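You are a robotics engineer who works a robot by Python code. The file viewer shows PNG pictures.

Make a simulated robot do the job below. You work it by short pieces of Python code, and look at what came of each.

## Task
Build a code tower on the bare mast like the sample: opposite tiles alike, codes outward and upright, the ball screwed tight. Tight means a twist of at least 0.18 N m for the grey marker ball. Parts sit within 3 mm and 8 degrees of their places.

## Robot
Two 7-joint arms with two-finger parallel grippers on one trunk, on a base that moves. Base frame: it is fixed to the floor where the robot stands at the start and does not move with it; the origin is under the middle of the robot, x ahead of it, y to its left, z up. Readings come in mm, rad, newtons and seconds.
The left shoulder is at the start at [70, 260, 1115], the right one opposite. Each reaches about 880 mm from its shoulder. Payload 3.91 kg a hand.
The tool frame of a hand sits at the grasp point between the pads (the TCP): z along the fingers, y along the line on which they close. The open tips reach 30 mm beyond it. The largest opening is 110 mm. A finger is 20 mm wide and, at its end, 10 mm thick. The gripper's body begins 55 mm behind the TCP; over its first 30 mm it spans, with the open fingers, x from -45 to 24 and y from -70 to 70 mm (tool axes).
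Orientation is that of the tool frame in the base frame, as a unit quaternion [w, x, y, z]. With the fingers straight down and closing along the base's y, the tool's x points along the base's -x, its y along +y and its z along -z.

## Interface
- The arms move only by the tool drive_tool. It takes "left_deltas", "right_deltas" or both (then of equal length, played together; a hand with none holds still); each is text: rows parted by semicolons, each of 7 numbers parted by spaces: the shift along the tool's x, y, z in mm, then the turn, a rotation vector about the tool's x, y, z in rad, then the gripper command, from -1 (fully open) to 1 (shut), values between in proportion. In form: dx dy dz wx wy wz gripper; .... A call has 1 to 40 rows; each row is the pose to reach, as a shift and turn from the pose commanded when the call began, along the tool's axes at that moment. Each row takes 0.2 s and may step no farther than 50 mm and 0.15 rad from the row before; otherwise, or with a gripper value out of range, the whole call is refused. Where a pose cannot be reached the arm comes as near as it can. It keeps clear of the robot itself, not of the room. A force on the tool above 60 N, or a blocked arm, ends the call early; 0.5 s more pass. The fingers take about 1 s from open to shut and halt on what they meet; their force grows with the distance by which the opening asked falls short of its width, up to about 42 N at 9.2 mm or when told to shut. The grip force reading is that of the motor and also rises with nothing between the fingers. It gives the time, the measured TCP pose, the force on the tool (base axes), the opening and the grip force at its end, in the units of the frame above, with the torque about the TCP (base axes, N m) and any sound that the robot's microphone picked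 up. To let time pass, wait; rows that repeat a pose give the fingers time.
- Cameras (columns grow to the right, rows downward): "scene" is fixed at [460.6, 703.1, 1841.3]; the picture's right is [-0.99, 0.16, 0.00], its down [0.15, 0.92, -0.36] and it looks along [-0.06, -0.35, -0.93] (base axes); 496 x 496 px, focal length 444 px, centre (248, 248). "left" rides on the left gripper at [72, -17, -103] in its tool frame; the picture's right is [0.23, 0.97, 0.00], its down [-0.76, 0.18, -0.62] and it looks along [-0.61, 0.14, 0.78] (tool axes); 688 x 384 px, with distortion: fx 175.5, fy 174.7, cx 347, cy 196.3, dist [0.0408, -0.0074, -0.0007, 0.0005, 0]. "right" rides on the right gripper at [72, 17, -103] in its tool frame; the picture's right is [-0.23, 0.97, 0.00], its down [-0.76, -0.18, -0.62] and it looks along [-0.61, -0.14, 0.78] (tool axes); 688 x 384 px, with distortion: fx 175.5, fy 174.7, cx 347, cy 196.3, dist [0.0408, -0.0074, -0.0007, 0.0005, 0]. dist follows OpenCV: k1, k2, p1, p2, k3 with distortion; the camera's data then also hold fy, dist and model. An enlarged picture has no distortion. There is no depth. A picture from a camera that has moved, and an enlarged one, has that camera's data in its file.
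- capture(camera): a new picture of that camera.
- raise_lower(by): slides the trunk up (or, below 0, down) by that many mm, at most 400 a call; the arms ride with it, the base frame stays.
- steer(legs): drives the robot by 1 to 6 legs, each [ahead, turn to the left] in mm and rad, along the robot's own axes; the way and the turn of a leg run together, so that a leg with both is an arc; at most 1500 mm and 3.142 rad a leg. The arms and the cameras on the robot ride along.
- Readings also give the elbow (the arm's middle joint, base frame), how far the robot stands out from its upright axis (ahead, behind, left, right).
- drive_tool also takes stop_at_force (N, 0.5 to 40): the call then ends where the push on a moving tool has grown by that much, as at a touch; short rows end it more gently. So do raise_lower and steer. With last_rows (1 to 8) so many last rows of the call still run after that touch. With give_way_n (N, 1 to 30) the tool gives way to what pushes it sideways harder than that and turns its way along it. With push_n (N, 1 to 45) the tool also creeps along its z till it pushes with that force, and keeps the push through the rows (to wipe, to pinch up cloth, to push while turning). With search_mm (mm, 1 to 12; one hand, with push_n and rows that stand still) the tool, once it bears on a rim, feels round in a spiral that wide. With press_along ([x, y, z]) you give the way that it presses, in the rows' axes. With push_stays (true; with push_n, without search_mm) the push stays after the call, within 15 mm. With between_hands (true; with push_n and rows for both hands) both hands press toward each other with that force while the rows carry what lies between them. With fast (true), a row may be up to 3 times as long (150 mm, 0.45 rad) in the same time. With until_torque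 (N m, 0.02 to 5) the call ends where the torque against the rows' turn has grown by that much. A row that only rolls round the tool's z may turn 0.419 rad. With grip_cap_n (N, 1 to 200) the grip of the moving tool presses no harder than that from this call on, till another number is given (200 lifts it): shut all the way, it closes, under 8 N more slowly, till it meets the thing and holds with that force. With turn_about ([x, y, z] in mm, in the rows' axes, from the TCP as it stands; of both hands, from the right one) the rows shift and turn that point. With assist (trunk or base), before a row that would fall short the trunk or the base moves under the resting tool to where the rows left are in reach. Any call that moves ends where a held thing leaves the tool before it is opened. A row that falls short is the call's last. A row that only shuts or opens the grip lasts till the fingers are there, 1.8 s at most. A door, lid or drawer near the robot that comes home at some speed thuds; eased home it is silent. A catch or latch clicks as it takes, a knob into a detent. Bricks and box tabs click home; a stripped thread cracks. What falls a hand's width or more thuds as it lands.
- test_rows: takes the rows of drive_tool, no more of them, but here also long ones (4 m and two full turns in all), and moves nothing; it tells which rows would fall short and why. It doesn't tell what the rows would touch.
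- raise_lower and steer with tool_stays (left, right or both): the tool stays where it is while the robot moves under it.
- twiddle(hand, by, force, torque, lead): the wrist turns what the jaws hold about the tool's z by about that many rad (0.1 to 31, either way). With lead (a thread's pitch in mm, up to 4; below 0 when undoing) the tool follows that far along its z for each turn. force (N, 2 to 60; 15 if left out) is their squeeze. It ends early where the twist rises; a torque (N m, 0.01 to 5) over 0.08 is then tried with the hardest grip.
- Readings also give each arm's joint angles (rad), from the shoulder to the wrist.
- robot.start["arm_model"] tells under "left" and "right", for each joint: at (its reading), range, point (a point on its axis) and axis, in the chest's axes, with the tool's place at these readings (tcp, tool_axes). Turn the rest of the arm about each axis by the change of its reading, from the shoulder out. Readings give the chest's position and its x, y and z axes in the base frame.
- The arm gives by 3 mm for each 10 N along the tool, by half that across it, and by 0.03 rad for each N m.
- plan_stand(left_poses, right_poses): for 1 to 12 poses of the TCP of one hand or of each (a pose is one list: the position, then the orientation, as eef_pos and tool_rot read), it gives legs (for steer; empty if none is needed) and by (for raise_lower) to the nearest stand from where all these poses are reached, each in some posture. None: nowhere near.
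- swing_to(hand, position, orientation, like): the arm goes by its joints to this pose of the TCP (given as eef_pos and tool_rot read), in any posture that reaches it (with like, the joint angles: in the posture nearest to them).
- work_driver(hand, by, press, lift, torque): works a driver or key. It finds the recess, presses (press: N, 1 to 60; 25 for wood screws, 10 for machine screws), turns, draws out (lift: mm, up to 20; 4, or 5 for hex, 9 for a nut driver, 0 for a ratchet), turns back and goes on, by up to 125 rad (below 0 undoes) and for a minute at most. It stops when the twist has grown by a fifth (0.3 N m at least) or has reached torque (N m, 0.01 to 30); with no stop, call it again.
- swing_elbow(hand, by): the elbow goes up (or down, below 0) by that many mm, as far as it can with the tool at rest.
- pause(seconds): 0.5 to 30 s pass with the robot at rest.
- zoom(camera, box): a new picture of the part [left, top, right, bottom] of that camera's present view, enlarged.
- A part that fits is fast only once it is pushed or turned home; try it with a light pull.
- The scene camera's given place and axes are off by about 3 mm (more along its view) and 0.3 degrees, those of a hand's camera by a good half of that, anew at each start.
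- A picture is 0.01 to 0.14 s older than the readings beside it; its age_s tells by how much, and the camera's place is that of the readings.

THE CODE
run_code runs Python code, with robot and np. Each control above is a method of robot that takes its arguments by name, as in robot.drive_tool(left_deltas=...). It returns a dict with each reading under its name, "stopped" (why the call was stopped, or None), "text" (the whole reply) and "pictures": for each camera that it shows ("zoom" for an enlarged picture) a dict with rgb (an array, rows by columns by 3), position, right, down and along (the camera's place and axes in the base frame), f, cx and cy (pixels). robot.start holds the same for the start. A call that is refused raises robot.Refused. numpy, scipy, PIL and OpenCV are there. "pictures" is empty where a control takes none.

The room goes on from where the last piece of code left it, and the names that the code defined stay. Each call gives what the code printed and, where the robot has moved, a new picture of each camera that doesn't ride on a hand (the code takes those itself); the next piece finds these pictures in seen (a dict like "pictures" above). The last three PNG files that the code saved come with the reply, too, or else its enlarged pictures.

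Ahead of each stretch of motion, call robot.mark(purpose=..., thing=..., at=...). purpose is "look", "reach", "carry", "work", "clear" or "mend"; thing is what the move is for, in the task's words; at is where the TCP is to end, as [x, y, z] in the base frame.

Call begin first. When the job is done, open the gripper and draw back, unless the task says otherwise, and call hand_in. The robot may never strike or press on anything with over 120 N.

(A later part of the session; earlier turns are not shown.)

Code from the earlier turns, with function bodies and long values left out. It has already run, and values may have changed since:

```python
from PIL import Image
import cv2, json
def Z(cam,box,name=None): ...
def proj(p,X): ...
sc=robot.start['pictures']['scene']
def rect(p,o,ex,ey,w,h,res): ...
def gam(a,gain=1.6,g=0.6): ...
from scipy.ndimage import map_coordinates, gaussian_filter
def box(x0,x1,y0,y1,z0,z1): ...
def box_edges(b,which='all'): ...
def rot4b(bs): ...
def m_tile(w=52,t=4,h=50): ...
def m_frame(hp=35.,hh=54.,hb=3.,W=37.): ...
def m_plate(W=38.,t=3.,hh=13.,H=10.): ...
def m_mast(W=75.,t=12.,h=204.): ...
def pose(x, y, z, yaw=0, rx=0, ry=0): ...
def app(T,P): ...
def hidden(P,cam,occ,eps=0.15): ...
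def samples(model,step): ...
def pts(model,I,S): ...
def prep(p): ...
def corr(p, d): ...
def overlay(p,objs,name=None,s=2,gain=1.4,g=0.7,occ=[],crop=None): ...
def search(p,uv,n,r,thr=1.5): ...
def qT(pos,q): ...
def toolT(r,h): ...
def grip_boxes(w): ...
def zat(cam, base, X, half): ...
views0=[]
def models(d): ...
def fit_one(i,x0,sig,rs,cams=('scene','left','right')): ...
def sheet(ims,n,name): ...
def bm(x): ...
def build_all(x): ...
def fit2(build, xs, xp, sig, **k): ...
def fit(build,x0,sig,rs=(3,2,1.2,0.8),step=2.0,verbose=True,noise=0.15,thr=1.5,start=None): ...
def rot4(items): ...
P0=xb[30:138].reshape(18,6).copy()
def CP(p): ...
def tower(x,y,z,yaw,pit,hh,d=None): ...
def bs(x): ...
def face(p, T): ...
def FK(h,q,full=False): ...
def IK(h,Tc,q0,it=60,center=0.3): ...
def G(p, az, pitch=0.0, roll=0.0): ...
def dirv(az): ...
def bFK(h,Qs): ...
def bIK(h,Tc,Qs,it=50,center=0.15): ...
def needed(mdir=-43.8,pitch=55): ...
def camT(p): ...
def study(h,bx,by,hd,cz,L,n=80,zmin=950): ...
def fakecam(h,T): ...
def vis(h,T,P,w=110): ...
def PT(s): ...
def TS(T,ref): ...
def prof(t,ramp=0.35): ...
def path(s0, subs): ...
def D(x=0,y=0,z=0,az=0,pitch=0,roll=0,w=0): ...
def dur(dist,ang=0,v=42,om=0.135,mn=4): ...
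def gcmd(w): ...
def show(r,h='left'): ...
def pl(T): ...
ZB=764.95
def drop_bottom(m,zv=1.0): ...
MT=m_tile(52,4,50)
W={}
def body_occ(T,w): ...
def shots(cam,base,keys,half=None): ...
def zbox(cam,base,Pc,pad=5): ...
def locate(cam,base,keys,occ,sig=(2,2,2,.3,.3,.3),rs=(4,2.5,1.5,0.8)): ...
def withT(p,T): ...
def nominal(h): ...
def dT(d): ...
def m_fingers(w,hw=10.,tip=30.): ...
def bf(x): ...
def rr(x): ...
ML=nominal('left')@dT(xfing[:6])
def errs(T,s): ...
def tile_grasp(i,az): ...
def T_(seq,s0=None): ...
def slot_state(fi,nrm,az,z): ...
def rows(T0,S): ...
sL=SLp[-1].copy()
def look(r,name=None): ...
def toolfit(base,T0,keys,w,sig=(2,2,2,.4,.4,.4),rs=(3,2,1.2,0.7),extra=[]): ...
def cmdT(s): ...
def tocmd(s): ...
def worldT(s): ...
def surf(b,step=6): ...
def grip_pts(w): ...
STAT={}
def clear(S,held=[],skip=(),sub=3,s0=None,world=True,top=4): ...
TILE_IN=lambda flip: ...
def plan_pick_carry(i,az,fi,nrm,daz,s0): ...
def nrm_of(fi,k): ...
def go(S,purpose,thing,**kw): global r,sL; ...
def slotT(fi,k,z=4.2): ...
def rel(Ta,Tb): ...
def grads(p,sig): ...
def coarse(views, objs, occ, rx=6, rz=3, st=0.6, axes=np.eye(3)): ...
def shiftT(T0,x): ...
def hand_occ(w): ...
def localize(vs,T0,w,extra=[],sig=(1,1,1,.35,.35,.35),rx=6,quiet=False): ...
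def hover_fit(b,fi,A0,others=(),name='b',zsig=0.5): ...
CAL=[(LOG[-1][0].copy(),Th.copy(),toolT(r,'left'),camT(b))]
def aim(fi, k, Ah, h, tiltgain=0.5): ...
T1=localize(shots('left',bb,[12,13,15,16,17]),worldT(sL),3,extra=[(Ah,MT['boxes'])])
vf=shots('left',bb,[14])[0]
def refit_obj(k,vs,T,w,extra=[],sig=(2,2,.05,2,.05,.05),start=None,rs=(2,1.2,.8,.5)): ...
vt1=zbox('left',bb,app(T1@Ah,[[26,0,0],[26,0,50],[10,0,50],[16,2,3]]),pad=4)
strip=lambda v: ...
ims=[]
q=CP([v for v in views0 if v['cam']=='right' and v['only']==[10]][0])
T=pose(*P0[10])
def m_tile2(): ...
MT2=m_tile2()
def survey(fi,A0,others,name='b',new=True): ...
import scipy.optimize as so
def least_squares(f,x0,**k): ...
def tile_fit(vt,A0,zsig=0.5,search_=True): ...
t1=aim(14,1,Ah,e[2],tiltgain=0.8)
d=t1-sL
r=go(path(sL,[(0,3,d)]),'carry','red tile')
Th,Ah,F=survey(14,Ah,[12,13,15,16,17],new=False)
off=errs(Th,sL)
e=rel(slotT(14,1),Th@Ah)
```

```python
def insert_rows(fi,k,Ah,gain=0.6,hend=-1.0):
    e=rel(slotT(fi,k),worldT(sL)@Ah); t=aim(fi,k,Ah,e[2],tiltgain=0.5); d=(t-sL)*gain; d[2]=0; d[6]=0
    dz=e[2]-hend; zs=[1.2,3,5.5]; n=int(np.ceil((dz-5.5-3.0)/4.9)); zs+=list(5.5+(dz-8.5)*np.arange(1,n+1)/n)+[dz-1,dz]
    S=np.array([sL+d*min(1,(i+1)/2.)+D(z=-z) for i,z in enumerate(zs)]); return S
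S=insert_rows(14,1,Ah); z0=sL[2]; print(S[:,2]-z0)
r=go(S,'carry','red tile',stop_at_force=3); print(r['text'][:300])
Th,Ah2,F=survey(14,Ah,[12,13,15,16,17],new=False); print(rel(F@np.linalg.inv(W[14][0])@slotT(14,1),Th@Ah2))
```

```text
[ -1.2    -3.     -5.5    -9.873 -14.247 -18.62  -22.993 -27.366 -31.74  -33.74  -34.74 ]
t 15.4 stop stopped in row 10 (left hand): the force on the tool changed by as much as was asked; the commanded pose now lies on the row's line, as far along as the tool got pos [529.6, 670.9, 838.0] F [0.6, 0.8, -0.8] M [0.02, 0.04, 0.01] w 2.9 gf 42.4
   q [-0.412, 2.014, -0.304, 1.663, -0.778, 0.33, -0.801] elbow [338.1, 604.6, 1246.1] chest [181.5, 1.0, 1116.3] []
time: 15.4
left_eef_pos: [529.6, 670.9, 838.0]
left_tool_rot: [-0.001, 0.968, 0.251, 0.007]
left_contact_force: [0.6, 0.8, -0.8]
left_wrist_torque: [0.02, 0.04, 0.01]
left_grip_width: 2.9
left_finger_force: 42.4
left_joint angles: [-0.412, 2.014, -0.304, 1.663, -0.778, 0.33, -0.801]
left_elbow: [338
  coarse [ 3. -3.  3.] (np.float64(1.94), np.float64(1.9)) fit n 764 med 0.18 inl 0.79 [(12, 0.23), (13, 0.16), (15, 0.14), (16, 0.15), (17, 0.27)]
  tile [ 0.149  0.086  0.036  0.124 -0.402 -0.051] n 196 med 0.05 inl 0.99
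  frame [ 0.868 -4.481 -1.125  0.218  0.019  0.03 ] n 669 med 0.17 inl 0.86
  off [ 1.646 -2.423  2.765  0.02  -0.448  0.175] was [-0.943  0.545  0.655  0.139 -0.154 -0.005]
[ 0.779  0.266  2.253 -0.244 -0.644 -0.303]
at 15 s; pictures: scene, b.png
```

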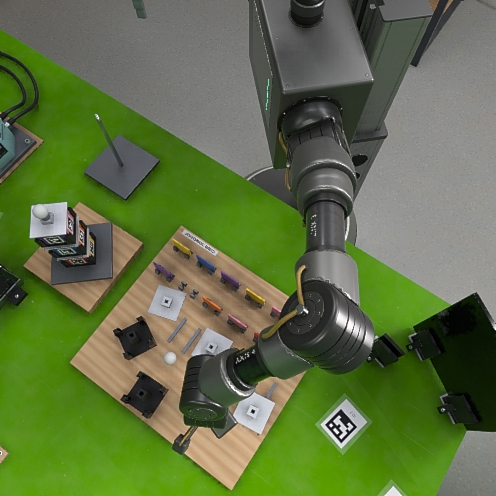

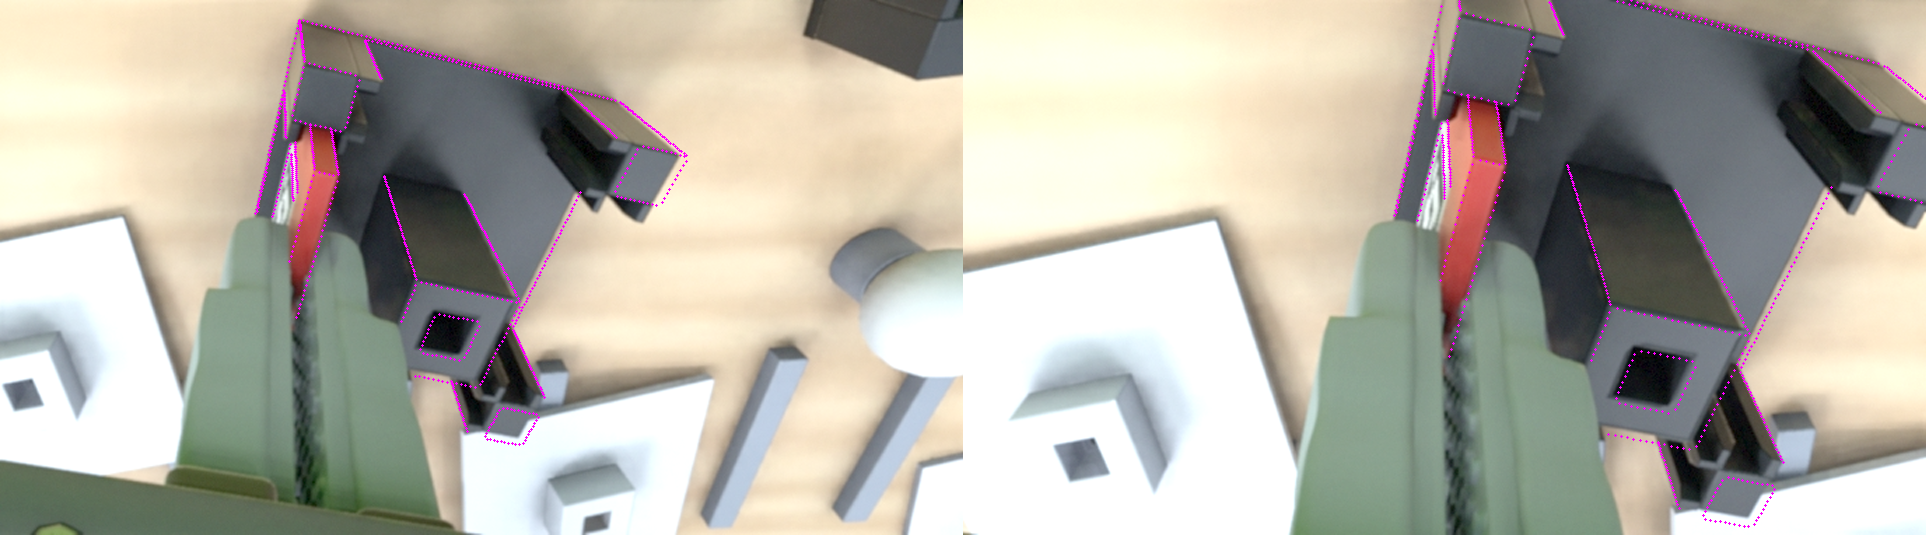

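```python
CAL.pop()
sL[2]=837.2
Th,Ah2,F=survey(14,Ah,[12,13,15,16,17],new=False); print(rel(F@np.linalg.inv(W[14][0])@slotT(14,1),Th@Ah2)); print(Th[:3,3],z0)
print(r['text'][300:])
```

```text
coarse [ 1.2  0.6 -0. ] (np.float64(2.98), np.float64(2.44)) fit n 1413 med 0.14 inl 0.90 [(12, 0.18), (13, 0.13), (15, 0.13), (16, 0.11), (17, 0.12)]
  tile [ 0.24   0.111  0.145  0.109 -0.565 -0.051] n 199 med 0.05 inl 0.99
  frame [-0.204 -0.671  0.102  0.579  0.002 -0.083] n 873 med 0.12 inl 0.94
  off [-0.274  0.976  0.549  0.021 -0.062  0.161] was [-0.943  0.545  0.655  0.139 -0.154 -0.005]
[ 1.881  0.553  5.125 -0.056 -0.355 -0.678]
[531.264 674.95  837.749] 865.7448867597273
.1, 604.6, 1246.1]
right_eef_pos: [543.9, -239.8, 1113.6]
right_tool_rot: [-0.002, 0.13, 0.992, -0.001]
right_contact_force: [-0.7, 0.1, -1.0]
right_wrist_torque: [0.01, -0.01, 0.03]
right_grip_width: 110.2
right_finger_force: 0.0
right_joint angles: [2.592, 0.651, -1.909, 2.278, -1.279, 0.808, -2.845]
right_elbow: [428.1, -465.2, 1382.0]
left joints allow a turn about the tool's z of: [2.618, -4.014]
trunk travel left (down, up): [-625.0, 315.0]
robot x, y, heading: [178.2, 2.0, 0.003]
stands out: [429.0, 284.0, 745.0, 541.0]
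chest position: [181.5, 1.0, 1116.3]
chest axes: [[1.0, 0.002, 0.0], [-0.002, 1.0, 0.0], [0.0, 0.0, 1.0]]
stopped in row 10 (left hand): the force on the tool changed by as much as was asked; the commanded pose now lies on the row's line, as far along as the tool got
at 15 s; pictures: b.png
```

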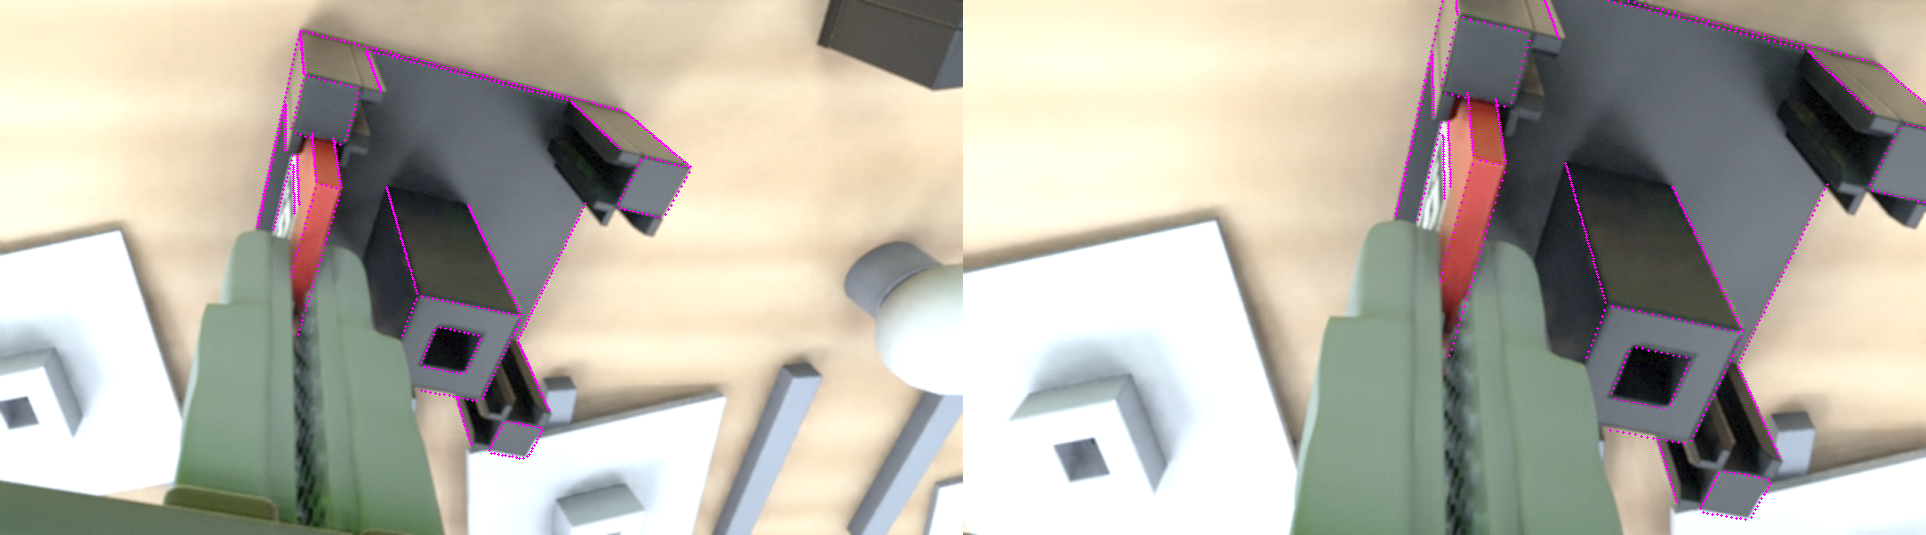

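```python
W[14][0]=F; off=errs(Th,sL); s0=sL.copy()
S=np.array([sL+D(z=-z) for z in (1,2,3,4,5,6,6.5)])
r=go(S,'work','red tile',stop_at_force=6)
sL[2]=r['left_eef_pos'][2]-0.7
Th,Ah2,F=survey(14,Ah2,[12,13,15,16,17],new=False); print(rel(F@np.linalg.inv(W[14][0])@slotT(14,1),Th@Ah2)); print(Th[:3,3],rel(Ah,Ah2))
```

```text
t 16.8 stop stopped in row 4 (left hand): the force on the tool changed by as much as was asked; the commanded pose now lies on the row's line, as far along as the tool got pos [529.6, 670.8, 838.1] F [-0.2, -0.3, 1.5] M [-0.01, 0.0, 0.0] w 2.9 gf 41.7
   q [-0.412, 2.014, -0.302, 1.665, -0.78, 0.328, -0.799] elbow [338.1, 604.6, 1246.1] chest [181.4, 0.9, 1116.3] []
  coarse [ 0.  0. -0.] (np.float64(3.26), np.float64(2.64)) fit n 1404 med 0.14 inl 0.90 [(12, 0.17), (13, 0.13), (15, 0.13), (16, 0.11), (17, 0.11)]
  tile [ 0.053  0.029  0.152  0.025 -0.031 -0.039] n 194 med 0.05 inl 1.00
  frame [ 0.021 -0.047 -0.123 -0.026 -0.005 -0.076] n 876 med 0.12 inl 0.96
  off [-0.193  0.862  0.36   0.071 -0.084  0.159] was [-0.274  0.976  0.549  0.021 -0.062  0.161]
[ 1.996  0.543  5.414  0.006 -0.353 -0.694]
[531.346 674.836 837.76 ] [ 0.728  0.237  0.301  0.134 -0.595 -0.09 ]
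at 17 s; pictures: scene, b.png
```

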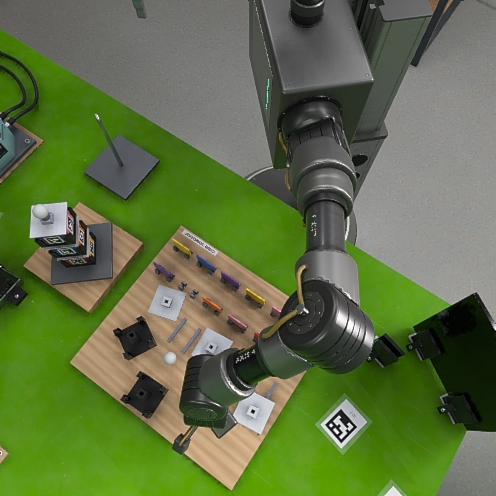

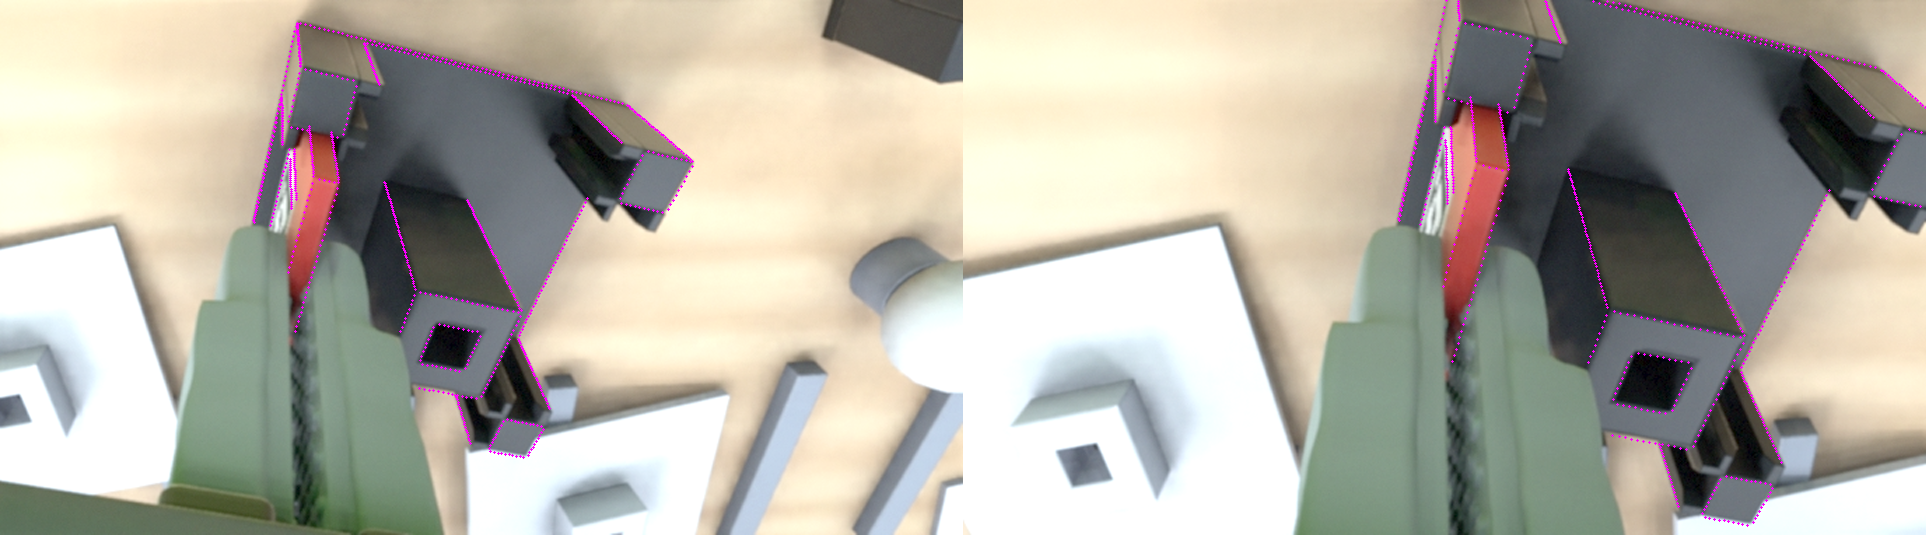

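```python
import os
fs=sorted(os.listdir('.')); print([f for f in fs if 'zoom' not in f])
```

```text
['.link', '.mark', '.new', '.shown', 'L0.png', 'R0.png', 'a.png', 'b.png', 'c.png', 'now.json', 'pics', 'printed.txt', 'z1.png', 'z2.png', 'z3.png', 'za.png', 'zb.png', 'zc.png', 'zd.png', 'zl1.png', 'zr1.png', 'zr2.png']
at 17 s; pictures: none, as the robot has not moved
```

```python
fs=[f for f in sorted(os.listdir('pics')) if 'left' in f and f.endswith('.png')]; print(fs)
ims=[cv2.resize(np.array(Image.open('pics/'+f).convert('RGB'))[110:200,325:385],None,fx=6,fy=6,interpolation=cv2.INTER_CUBIC) for f in fs[-14:]]
for im,f in zip(ims,fs[-14:]):
    cv2.putText(im,f,(2,14),0,0.5,(255,255,0))
    for k in range(0,540,60): im[k,::3]=(0,255,255)
sheet(ims[:5]+ims[-5:],5,'a')
```

```text
['000_left.png', '008_left.png', '109_left.png', '134_left.png', '146_left.png', '149_left.png', '161_left.png', '170_left.png', '178_left.png', '184_left.png', '185_left.png', '193_left.png', '202_left.png', '212_left.png', '221_left.png', '230_left.png']
at 17 s; pictures: a.png
```

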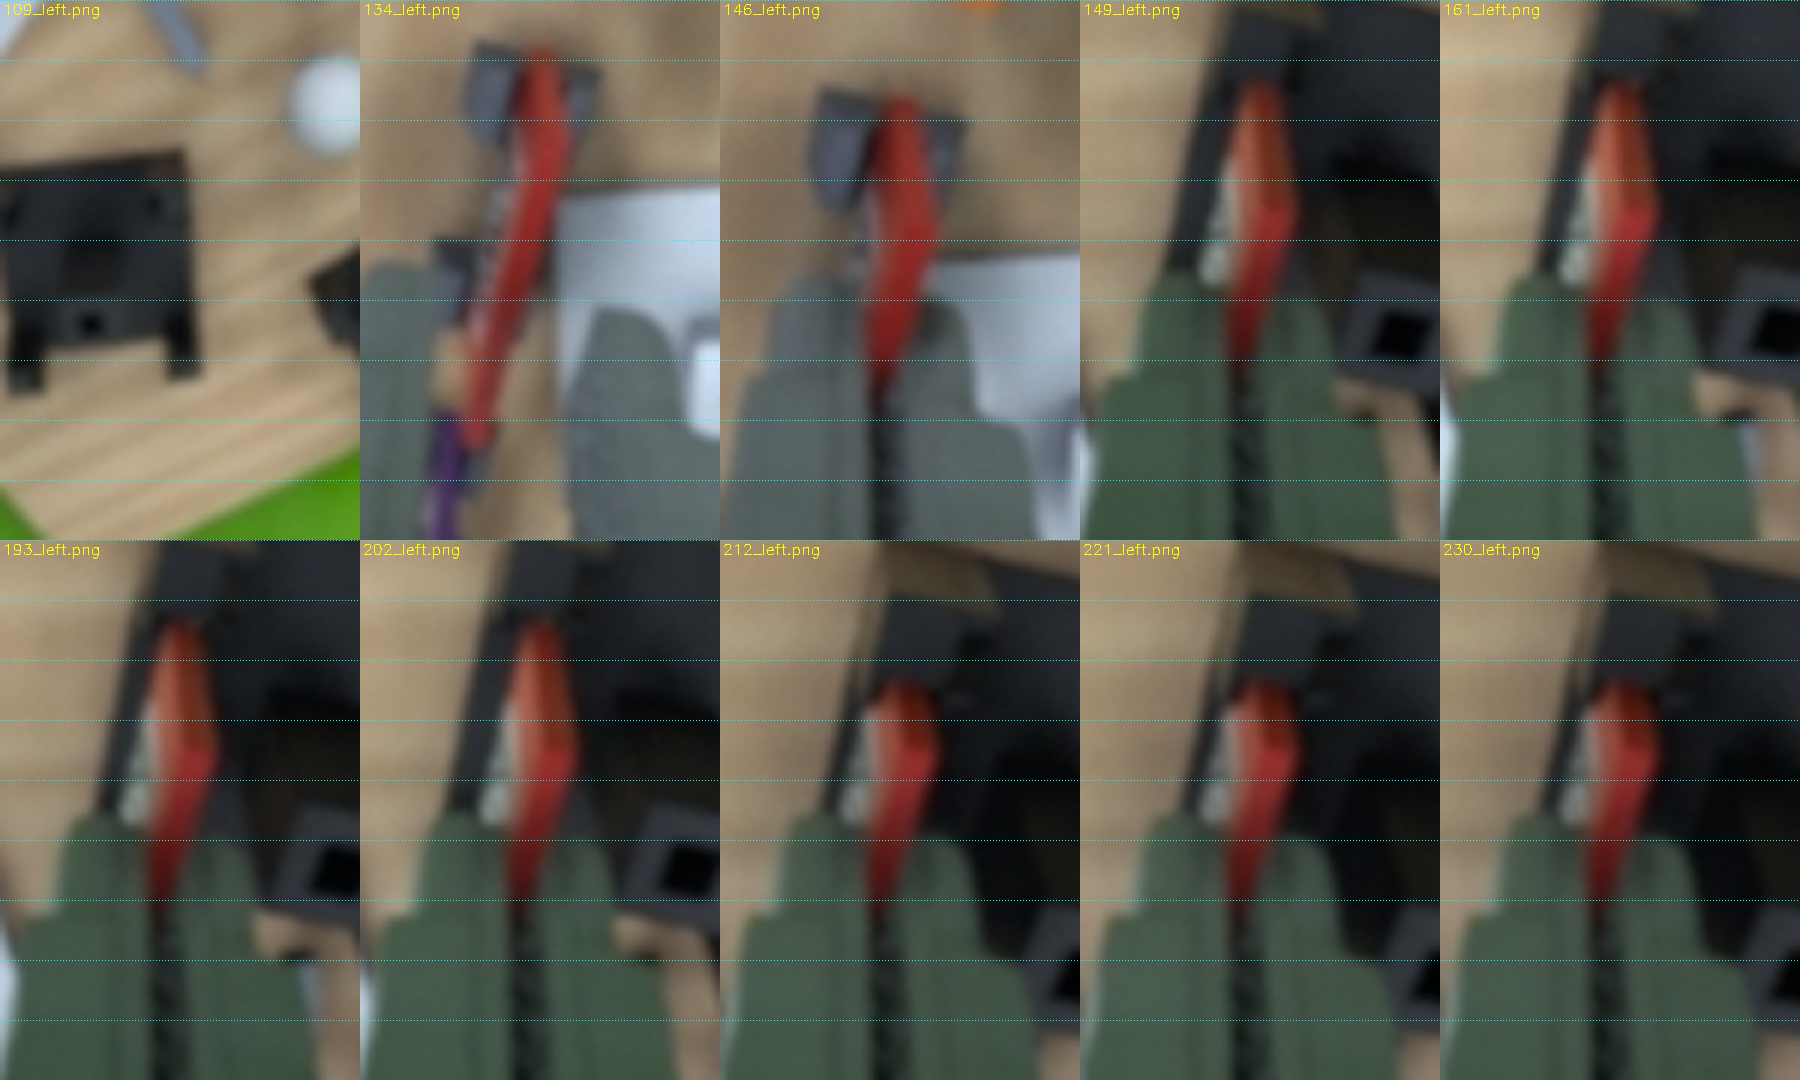

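```python
W[14][0]=F; off=errs(Th,sL)
def seat(fi,k,name):
    STAT['in%d_%d'%(fi,k%4)]=[slotT(fi,k,3.2),[box(-26.5,26.5,-2.6,2.6,1,50.3)]]; FILL[(fi,k%4)]=name
def resync():
    for (fi,k) in FILL:
        if fi in W: STAT['in%d_%d'%(fi,k)][0]=slotT(fi,k,3.2)
FILL={}; seat(14,1,'red')
DEPTH=22
def tile_grasp(i,az): 
    p=app(W[i][0],[0,0,50+30-DEPTH]); return np.array([*p,az,0,0,20.])
TILE_IN=lambda flip: np.linalg.inv(G([0,0,80-DEPTH],135.85-180*flip))@pose(0,0,0,135.85)
def plan_leave(i,az,hov=0):
    o=sL.copy(); o[6]=11; g=tocmd(tile_grasp(i,az)); d=g-o; top=ZB+55+30+14-off[2]
    n=dur(np.hypot(d[0],d[1]),d[3]); dd=d*[1,1,0,1,1,1,0]
    return o,path(o,[(0,4.5,D(z=top-o[2])),(2.5,n,dd),(3,4,D(w=9)),(2.5+n-(2.2 if hov else 1.6),4 if hov else 5,D(z=g[2]+hov-top))])
o,S=plan_leave(7,-44.15,hov=DEPTH+8)
print(len(S),clear(np.vstack([o,S]),top=5)); print(robot.test_rows(left_deltas=rows(PT(sL),np.vstack([o,S])))['text'],rows.mx)
r=go(o,'clear','red tile'); r=go(S,'reach','second red tile')
def whereami(keys,w,extra=[]):
    global off
    b=look(r); T0=worldT(sL); vs=shots('left',withT(b,T0@ML),[k for k in keys if k in W]); T=localize(vs,T0,w,extra=extra)
    CAL.append((sL.copy(),T.copy(),toolT(r,'left'),camT(b))); print('  off',errs(T,sL),'was',off); off=errs(T,sL); return T
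def near(p,n=7,ex=()): return sorted([k for k in W if k!='mast' and k not in ex],key=lambda k:np.linalg.norm(W[k][0][:2,3]-p[:2]))[:n]
T=whereami(near(sL),20); v,ob,oc=localize.bd(); overlay([q for q in v if q['key']==7][0],ob,'b',s=1.5,occ=oc);
```

```text
17 [(('hand', 'in14_1'), (2.8, 0.0)), (('hand', 14), (5.4, 0.0)), (('hand', 7), (11.2, 17.0))]
every row is in reach [19.704, 0.135]
t 17.3 stop None pos [529.1, 670.2, 836.5] F [0.5, -0.1, 0.2] M [-0.01, -0.02, 0.02] w 10.5 gf 0.1
   q [-0.417, 2.012, -0.3, 1.663, -0.778, 0.328, -0.799] elbow [342.4, 606.1, 1245.7] chest [181.6, 1.2, 1116.3] []
t 21.1 stop None pos [397.1, 538.8, 852.6] F [-0.4, 0.1, -0.2] M [0.03, 0.01, -0.02] w 19.8 gf 0.0
   q [0.007, 2.169, -0.813, 2.367, -0.609, -0.028, -1.831] elbow [270.1, 585.4, 1309.5] chest [181.4, 0.0, 1116.0] []
  coarse [ 0.6 -2.4 -1. ] (np.float64(2.82), np.float64(2.12)) fit n 761 med 0.08 inl 0.93 [(7, 0.1), (8, 0.08), (1, 0.07), (6, 0.12), (2, 0.04), (0, 0.2), (16, 0.1)]
  off [ 0.649 -1.267 -0.457 -0.144 -0.101  0.059] was [-0.193  0.862  0.36   0.071 -0.084  0.159]
at 21 s; pictures: scene, b.png
```

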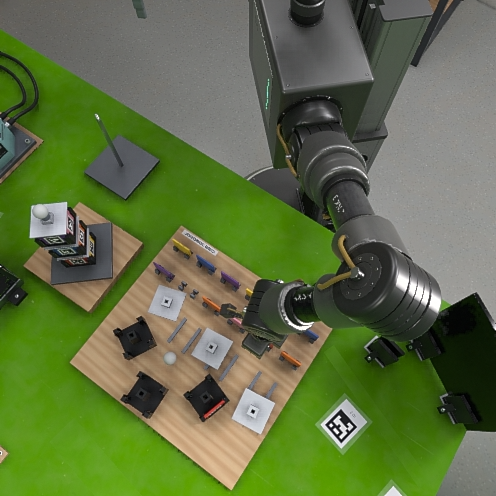

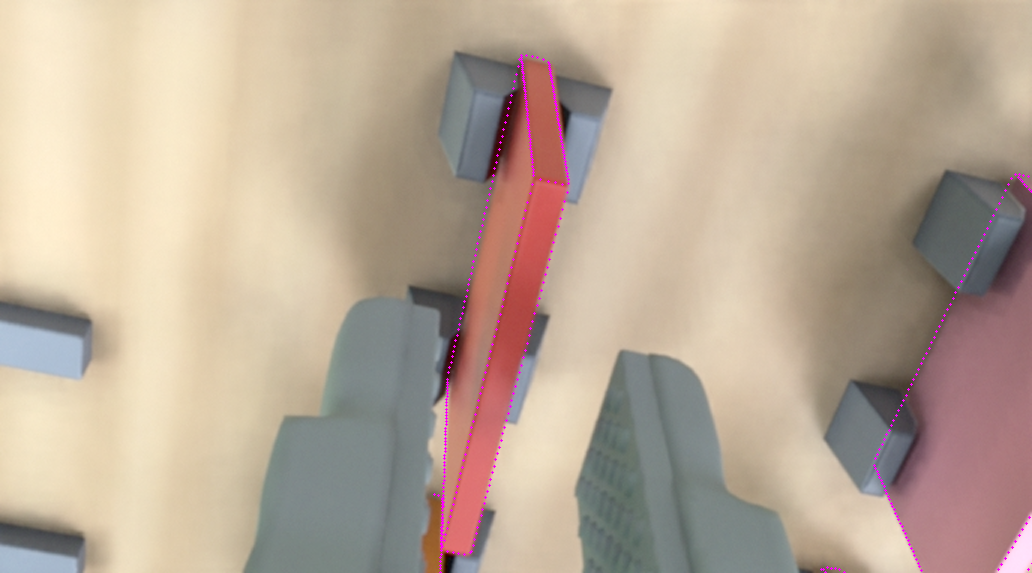

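```python
scn=seen['scene']; scn['cam']='scene'
def scene_check(fi,name='a'):
    c=W[fi][0][:3,3]+[0,0,30]; z=zat('scene',sc,c,27); prep(z); v=CP(z); F0,m=W[fi]; ks=[k for (f,k) in FILL if f==fi]
    def bd(x):
        F=F0@pose(x[0],x[1],0,x[2]); return [v],[(F,m)]+[(F@pose(0,0,0,90*k-90)@pose(x[3+3*j],31+x[4+3*j],3.2+x[5+3*j]),MT2) for j,k in enumerate(ks)],[]
    s=F0[:3,:3].T@coarse([v],bd(np.zeros(3+3*len(ks)))[1][:1],[tuple(STAT['in%d_%d'%(fi,k)]) for k in ks],rx=4,rz=0,st=0.4)
    x=fit(bd,np.r_[s[:2],0,np.zeros(3*len(ks))],[1,1,1.5]+[1,.8,1.5]*len(ks),rs=(1.5,1,.6),step=1.5); print('  frame',x[:3],'tiles',dict(zip(ks,x[3:].reshape(-1,3).round(1).tolist())))
    overlay(v,bd(x)[1],name,s=1.8,gain=1.4,g=0.7); return x
scene_check(14)
g=tocmd(tile_grasp(7,-44.15)); d=g-sL; d[6]=0
A=path(sL,[(0,4.5,d*[0,0,1,0,0,0,0]),(0,2.5,d*[1,1,0,1,1,1,0])]); c=A[-1].copy(); c[6]=0
r=go(np.vstack([A,c]),'reach','second red tile')
T=whereami(near(sL,6,ex=(7,)),3,extra=[(TILE_IN(1),MT['boxes'])]); A0=np.linalg.inv(T)@W[7][0]; print('tile in hand',rel(TILE_IN(1),A0))
b=look(r); vg=zbox('left',withT(b,ML),app(TILE_IN(1),[[a,0,c] for a in (0,26) for c in (0,50)]),pad=8); Ag=tile_fit(vg,TILE_IN(1)@pose(0,0,rel(TILE_IN(1),A0)[2]))
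overlay(withT(vg,ML),[(Ag,MT2)],'b',s=1.5,occ=[(np.eye(4),hand_occ(3))]);
```

```text
n 520 med|e| 0.09 inl 0.97
  frame [ 0.44  -0.034 -0.224] tiles {1: [0.2, -0.2, 1.3]}
t 22.8 stop None pos [397.3, 543.1, 823.3] F [-0.3, -0.9, 0.1] M [0.02, 0.01, 0.01] w 2.7 gf 42.0
   q [-0.031, 2.086, -0.813, 2.335, -0.618, -0.101, -1.848] elbow [276.1, 602.0, 1283.4] chest [181.4, 0.1, 1116.0] []
  coarse [ 0.   0.6 -1. ] (np.float64(2.9), np.float64(2.2)) fit n 489 med 0.07 inl 0.97 [(1, 0.04), (8, 0.14), (0, 0.21), (2, 0.05), (16, 0.09)]
  off [ 0.88  -0.685 -0.699  0.032 -0.109  0.018] was [ 0.649 -1.267 -0.457 -0.144 -0.101  0.059]
tile in hand [-0.357  0.134  0.245 -0.439  0.117  0.129]
  tile [ 0.179  0.267  0.053  0.089 -0.353  0.003] n 83 med 0.02 inl 1.00
at 23 s; pictures: scene, a.png, b.png
```

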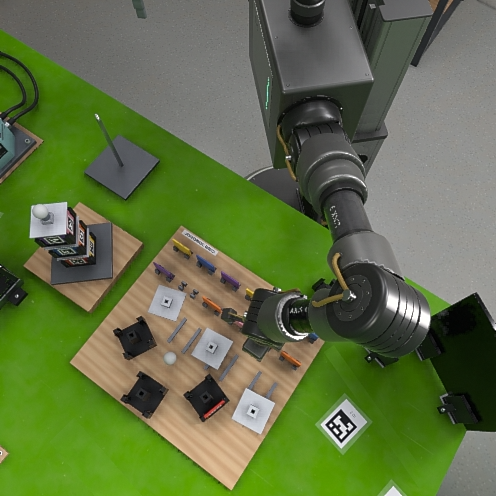

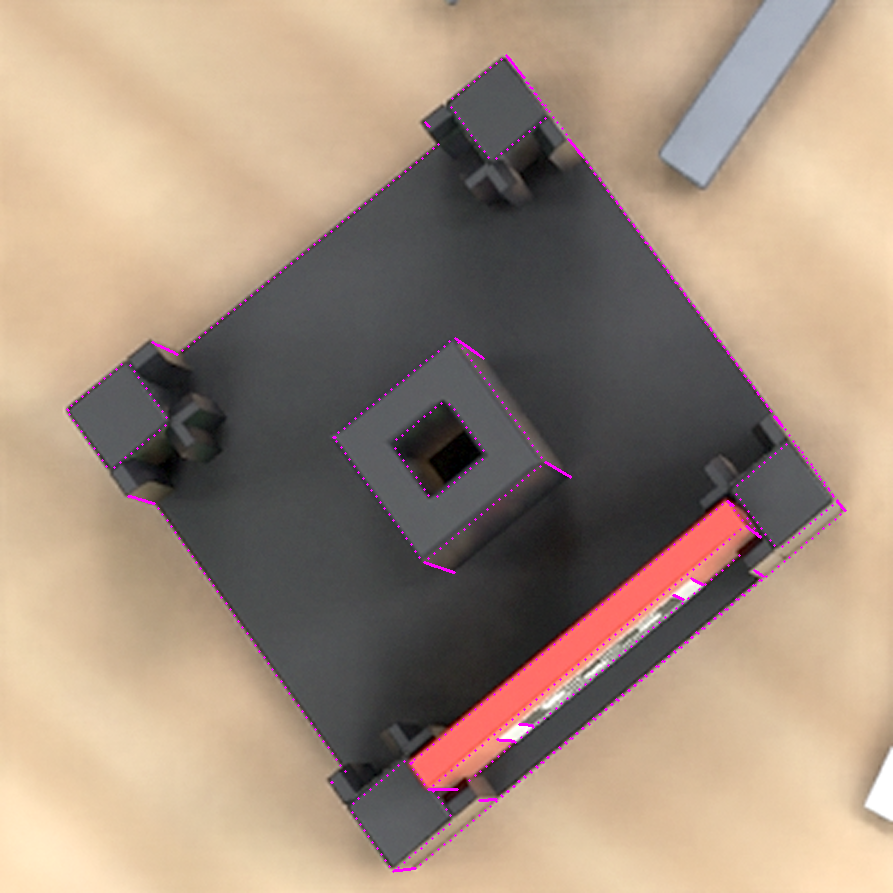

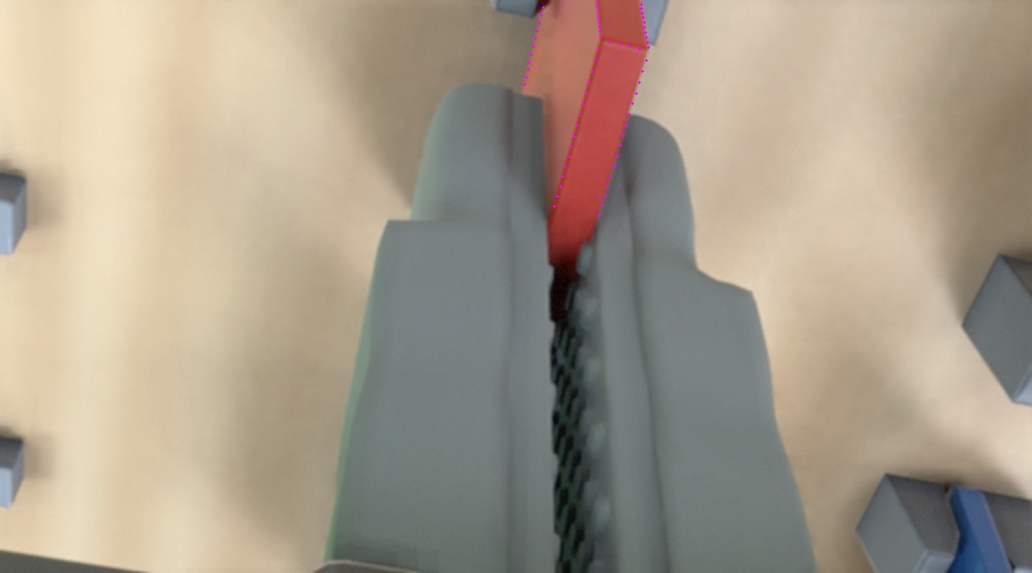

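```python
def tzoom():
    v=Z('left',[318,112,390,178]); v['cam']='left'; prep(v); return v
def tile_slide(vt,Ag):
    v=withT(strip(vt),ML); oc=[(np.eye(4),hand_occ(3))]; f=lambda x:Ag@pose(0,0,42)@dT(x)@pose(0,0,-42); best=(-1,)
    for dz in np.arange(1,-14,-1.):
        A=f([0,0,dz,0,0,0]); s=A[:3,:3].T@coarse([v],[(A,MT2)],oc,rx=.5,rz=0,st=0.25,axes=A[:3,:3])
        if coarse.q[0]>best[0]: best=(coarse.q[0],s,dz)
    x=fit(lambda x:([v],[(f(x),MT2)],oc),[0,0,best[2],0,0,0],[.25,.2,3,.1,.4,.05],rs=(.8,.5,.35),step=1.0,noise=0.1,thr=1.2,verbose=False)
    print('  slide',x,'n %d med %.2f inl %.2f'%fit.q); return f(x)
def survey(fi,A0,others,name='b',slide=True):
    b=look(r); T0=worldT(sL); bb=withT(b,T0@ML)
    vo=shots('left',bb,[k for k in others if k in W]); vf=shots('left',bb,[fi]); vt=tzoom()
    A=tile_slide(vt,A0) if slide else A0; ex=[(A,[box(-26.4,26.4,-2.4,2.4,0.6,50.4)])]
    ins=[tuple(STAT[k]) for k in STAT if k.startswith('in')]
    T=localize(vo,T0,3,extra=ex+[(np.linalg.inv(T0)@a,b_) for a,b_ in ins])
    oth=[(W[j][0],W[j][1]['boxes']) for j in W if j!=fi]+[(T,hand_occ(3))]+ins; oc=oth+[(T@A,ex[0][1])]
    v=[withT(strip(q),T@ML) for q in vf+[vt]]; F0,m=W[fi]; best=(-1,)
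    for yaw in (0,-1.5,1.5,-3,3):
        s=coarse(v[:1],[(F0@pose(0,0,0,yaw),m)],oc,rx=3.6,rz=0,st=0.4)
        if coarse.q[0]>best[0]+0.03: best=(coarse.q[0],F0[:3,:3].T@s,yaw)
    x=fit(lambda x:(v,[(F0@pose(*x),m)],oc),[*best[1][:2],0,best[2],0,0],[1,1,.3,1,.05,.05],rs=(1,.7,.5,.35),step=1.5,noise=0.1,verbose=False)
    F=F0@pose(*x); print('  frame',x,'n %d med %.2f inl %.2f'%fit.q)
    if name: sheet([overlay(q,[(T@A,MT2),(F,m)],None,s=1.4,occ=oth,gain=1.5,g=0.65) for q in v],2,name)
    CAL.append((sL.copy(),T.copy(),toolT(r,'left'),camT(b))); print('  off',errs(T,sL),'was',off)
    return T,A,F
def plan_carry(fi,k,az,A,h=11):
    nrm=nrm_of(fi,k); daz=(nrm-225.85); daz=min([daz+360*j for j in (-2,-1,0,1)],key=lambda d:abs(az+d-50)); flip=abs(az+44.15)<1
    Tw=slotT(fi,k)@pose(0,0,31.8-1+h)@np.linalg.inv(A); ref=np.array([0,0,0,az+daz,0,0,0]); h_=tocmd(np.r_[Tw[:3,3],az+daz,0,0,0]); d=h_-sL; d[6]=0
    n=dur(np.hypot(d[0],d[1]),d[3]); up_=ZB+55+18+(80-DEPTH)-(sL[2]+off[2])
    return path(sL,[(0,4,D(z=14)),(1.8,5,D(z=up_-14)),(3.9,n,d*[1,1,0,1,1,1,0]),(3.9+n-2.2,4,D(z=d[2]-up_))])
vg=tzoom(); Ag=tile_fit(vg,A0@np.linalg.inv(pose(0,0,0,0,rel(TILE_IN(1),A0)[3])),zsig=0.2); print(rel(TILE_IN(1),Ag))
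W.pop(7); B=plan_carry(14,3,-44.15,Ag); print(len(B),B[:6,2]-sL[2],B[-1],clear(B,held=[(Ag,MT2['boxes'])],skip=('board','table','rack7'),top=5))
print(robot.test_rows(left_deltas=rows(PT(sL),B))['text'],rows.mx)
r=go(B,'carry','second red tile')
Th,Ah,F=survey(14,Ag,[12,13,15,16,17,8,9,6]); W[14][0]=F; resync(); off=errs(Th,sL); print(rel(slotT(14,3),Th@Ah))
```

```text
tile [ 0.427  0.189  0.027  0.202 -0.384 -0.029] n 193 med 0.04 inl 1.00
[ 0.351  0.472  0.272  0.202 -0.266  0.099]
19 [ 1.272  7.025 17.539 36.607 59.202 71.753] [560.295 621.713 869.348  29.432  -0.111   0.025   0.   ] [(('load', 14), (10.8, 17.7)), (('hand', 14), (20.8, 17.0)), (('load', 6), (22.6, 0.0)), (('load', 'rack6'), (23.1, 0.0)), (('load', 8), (23.5, 3.7))]
every row is in reach [22.697, 0.135]
t 27.0 stop None pos [559.3, 618.9, 869.4] F [-0.4, 0.6, 0.6] M [-0.02, -0.02, -0.01] w 2.6 gf 42.2
   q [-0.463, 2.147, -0.222, 1.782, -0.74, 0.361, -0.613] elbow [367.8, 581.8, 1281.9] chest [181.7, 0.4, 1116.1] []
Traceback (most recent call last):
  File "code55", line 36, in <module>
    Th,Ah,F=survey(14,Ag,[12,13,15,16,17,8,9,6]); W[14][0]=F; resync(); off=errs(Th,sL); print(rel(slotT(14,3),Th@Ah))
            ~~~~~~^^^^^^^^^^^^^^^^^^^^^^^^^^^^^^
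  File "code55", line 14, in survey
    A=tile_slide(vt,A0) if slide else A0; ex=[(A,[box(-26.4,26.4,-2.4,2.4,0.6,50.4)])]
      ~~~~~~~~~~^^^^^^^
  File "code55", line 7, in tile_slide
    A=f([0,0,dz,0,0,0]); s=A[:3,:3].T@coarse([v],[(A,MT2)],oc,rx=.5,rz=0,st=0.25,axes=A[:3,:3])
                                      ~~~~~~^^^^^^^^^^^^^^^^^^^^^^^^^^^^^^^^^^^^^^^^^^^^^^^^^^^
  File "code37", line 28, in coarse
    coarse.q=(round(tot[j]/n,2),round(tot[far].max()/n,2)); return Sh[j]
                                      ~~~~~~~~~~~~^^
ValueError: zero-size array to reduction operation maximum which has no identity
at 27 s; pictures: scene, 274_zoom.png, 275_zoom.png, 276_zoom.png
```

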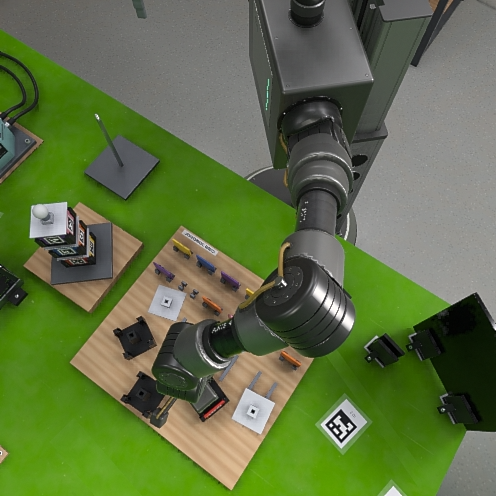

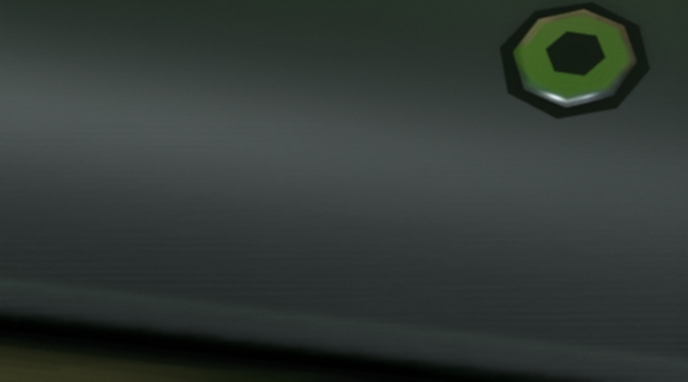

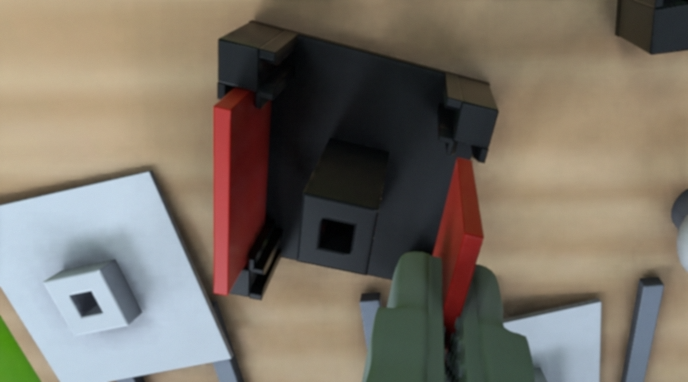

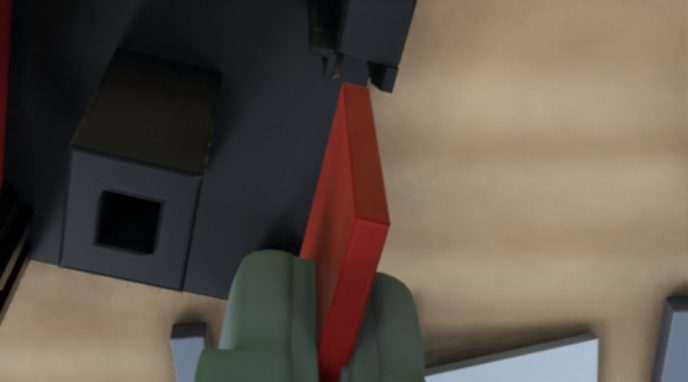

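```python
def tile_slide(vt,Ag):
    v=withT(strip(vt),ML); oc=[(np.eye(4),hand_occ(3))]; f=lambda x:Ag@pose(0,0,42)@dT(x)@pose(0,0,-42); best=(-1,)
    for dz in np.arange(1,-14,-1.):
        q=score(v,f([0,0,dz,0,0,0]),MT2,oc)
        if q>best[0]: best=(q,dz)
    x=fit(lambda x:([v],[(f(x),MT2)],oc),[0,0,best[1],0,0,0],[.25,.2,3,.1,.4,.05],rs=(.8,.5,.35),step=1.0,noise=0.1,thr=1.2,verbose=False)
    print('  slide',x,'n %d med %.2f inl %.2f'%fit.q); return f(x)
def score(p,T,m,occ,sig=2.0):
    I,S=samples(m,1.5); P,Dd=pts(m,I,S); P=app(T,P); Dd=Dd@T[:3,:3].T; uv=proj(p,P); H,Wd=p['rgb'].shape[:2]
    k=(uv[:,0]>4)&(uv[:,0]<Wd-5)&(uv[:,1]>4)&(uv[:,1]<H-5)&~hidden(P,np.array(p['position']),occ+[(T,m['boxes'])]); P,Dd,uv=P[k],Dd[k],uv[k]
    t=proj(p,P+0.1*Dd)-uv; t/=np.linalg.norm(t,axis=1)[:,None]; gx,gy=grads(p,sig); q=uv-0.5
    v=np.stack([-map_coordinates(gx[...,c],[q[:,1],q[:,0]],order=1)*t[:,1]+map_coordinates(gy[...,c],[q[:,1],q[:,0]],order=1)*t[:,0] for c in range(3)],-1)
    return np.sqrt(np.minimum(np.linalg.norm(v,axis=-1),15)).mean()
Th,Ah,F=survey(14,Ag,[12,13,15,16,17]); W[14][0]=F; resync(); off=errs(Th,sL); print(rel(slotT(14,3),Th@Ah))
```

```text
slide [-0.156 -0.114  0.304 -0.001  0.161 -0.   ] n 206 med 0.02 inl 1.00
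  coarse [0.  1.2 1. ] (np.float64(3.19), np.float64(2.55)) fit n 1384 med 0.12 inl 0.91 [(12, 0.14), (13, 0.15), (15, 0.11), (16, 0.06), (17, 0.09)]
  frame [-0.163  0.1   -0.288 -0.087  0.032 -0.018] n 627 med 0.12 inl 0.98
  off [ 0.385  0.661  0.01   0.02  -0.439 -0.022] was [ 0.88  -0.685 -0.699  0.032 -0.109  0.018]
[-0.352 -1.261 43.121  0.224 -0.237  0.146]
at 27 s; pictures: b.png
```

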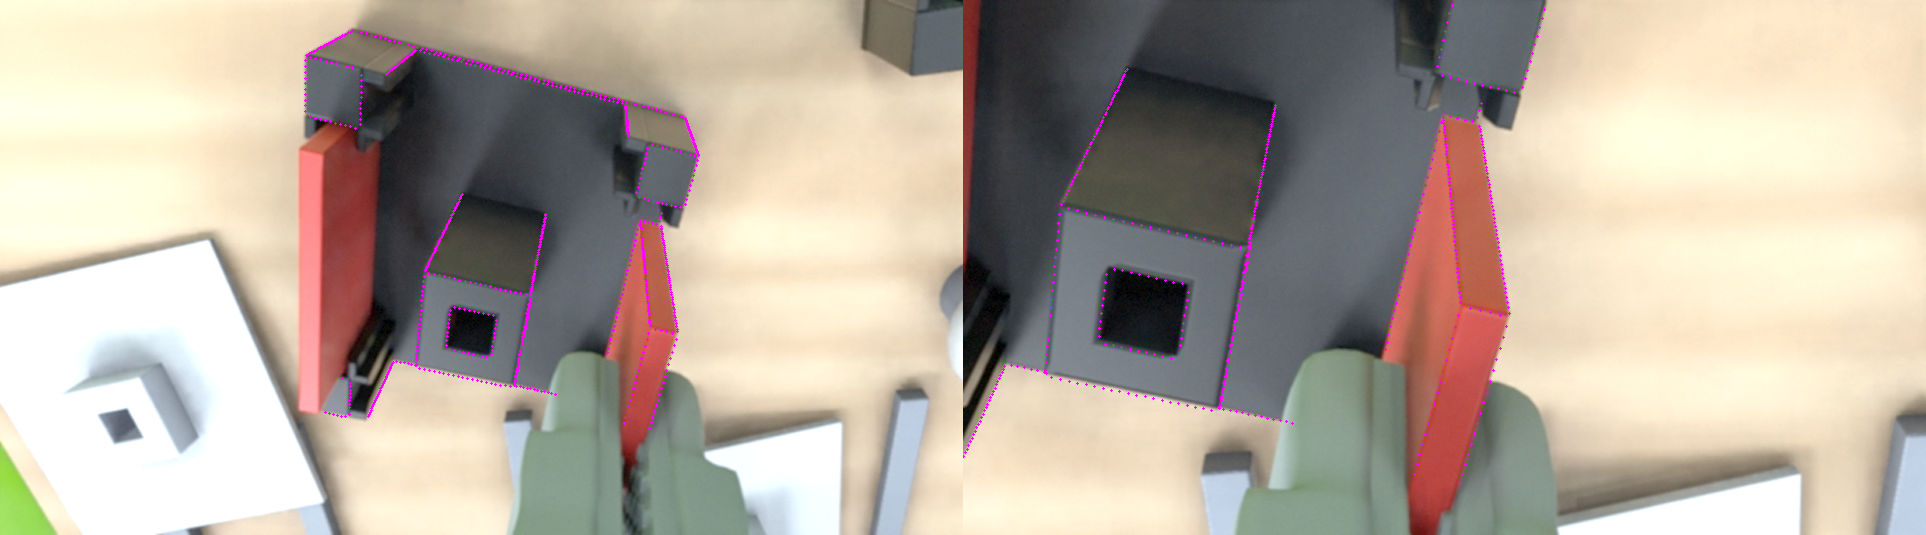

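```python
def insert_rows(fi,k,Ah,gain=0.85,hend=-0.8):
    e=rel(slotT(fi,k),worldT(sL)@Ah); t=aim(fi,k,Ah,e[2],tiltgain=0.5); d=(t-sL)*gain; d[2]=0; d[6]=0
    h0=e[2]; hs=[]; h=h0
    if h0>35:
        n=max(2,int(np.ceil((h0-33.5)/4.0))); hs+=list(h0-(h0-33.5)*prof(np.arange(1,n+1)/n,0.3)*0.5-(h0-33.5)*0.5*np.arange(1,n+1)/n)
    else: hs+=[h0-1.2]
    hs+=[31,28.5]; n=int(np.ceil((28.5-2.5)/4.9)); hs+=list(np.linspace(28.5,2.5,n+1)[1:])+[0.5,hend]
    return np.array([sL+d*min(1,(i+1)/2.)+D(z=h-h0) for i,h in enumerate(hs)])
def after_stop():
    # the commanded pose lies on the rows' line, as far as the tool got
    if r['stopped']: sL[2]=r['left_eef_pos'][2]-off[2]-0.3
def insert(fi,k,Ah,thing,others):
    global off,Th,Ah2
    S=insert_rows(fi,k,Ah); go(S,'carry',thing,stop_at_force=4); after_stop()
    o0=off.copy(); Th,Ah2,F=survey(fi,Ah,others,slide=False); W[fi][0]=F; resync()
    if r['stopped']: sL[2]=Th[2,3]-o0[2]
    off=errs(Th,sL); e=rel(slotT(fi,k),Th@Ah2); print('tile in slot',e); return e
e=insert(14,3,Ah,'second red tile',[12,13,15,16,17])
```

```text
t 30.2 stop stopped in row 13 (left hand): the force on the tool changed by as much as was asked; the commanded pose now lies on the row's line, as far along as the tool got pos [558.8, 618.4, 826.0] F [-0.2, -0.1, 0.0] M [0.02, -0.03, -0.01] w 2.6 gf 41.9
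   q [-0.593, 2.103, -0.164, 1.759, -0.691, 0.295, -0.607] elbow [380.4, 589.8, 1252.4] chest [181.6, 0.4, 1116.1] []
  coarse [0.6 0.  2. ] (np.float64(2.98), np.float64(2.56)) fit n 1165 med 0.12 inl 0.94 [(12, 0.14), (13, 0.17), (15, 0.12), (16, 0.04), (17, 0.1)]
  frame [-0.515  0.529  0.005  0.01   0.019 -0.006] n 573 med 0.12 inl 0.97
  off [ 0.656  0.792  1.357 -0.125 -0.332  0.1  ] was [ 0.385  0.661  0.01   0.02  -0.439 -0.022]
tile in slot [-0.395  0.321  0.814  0.221 -0.306  0.136]
at 30 s; pictures: scene, b.png
```

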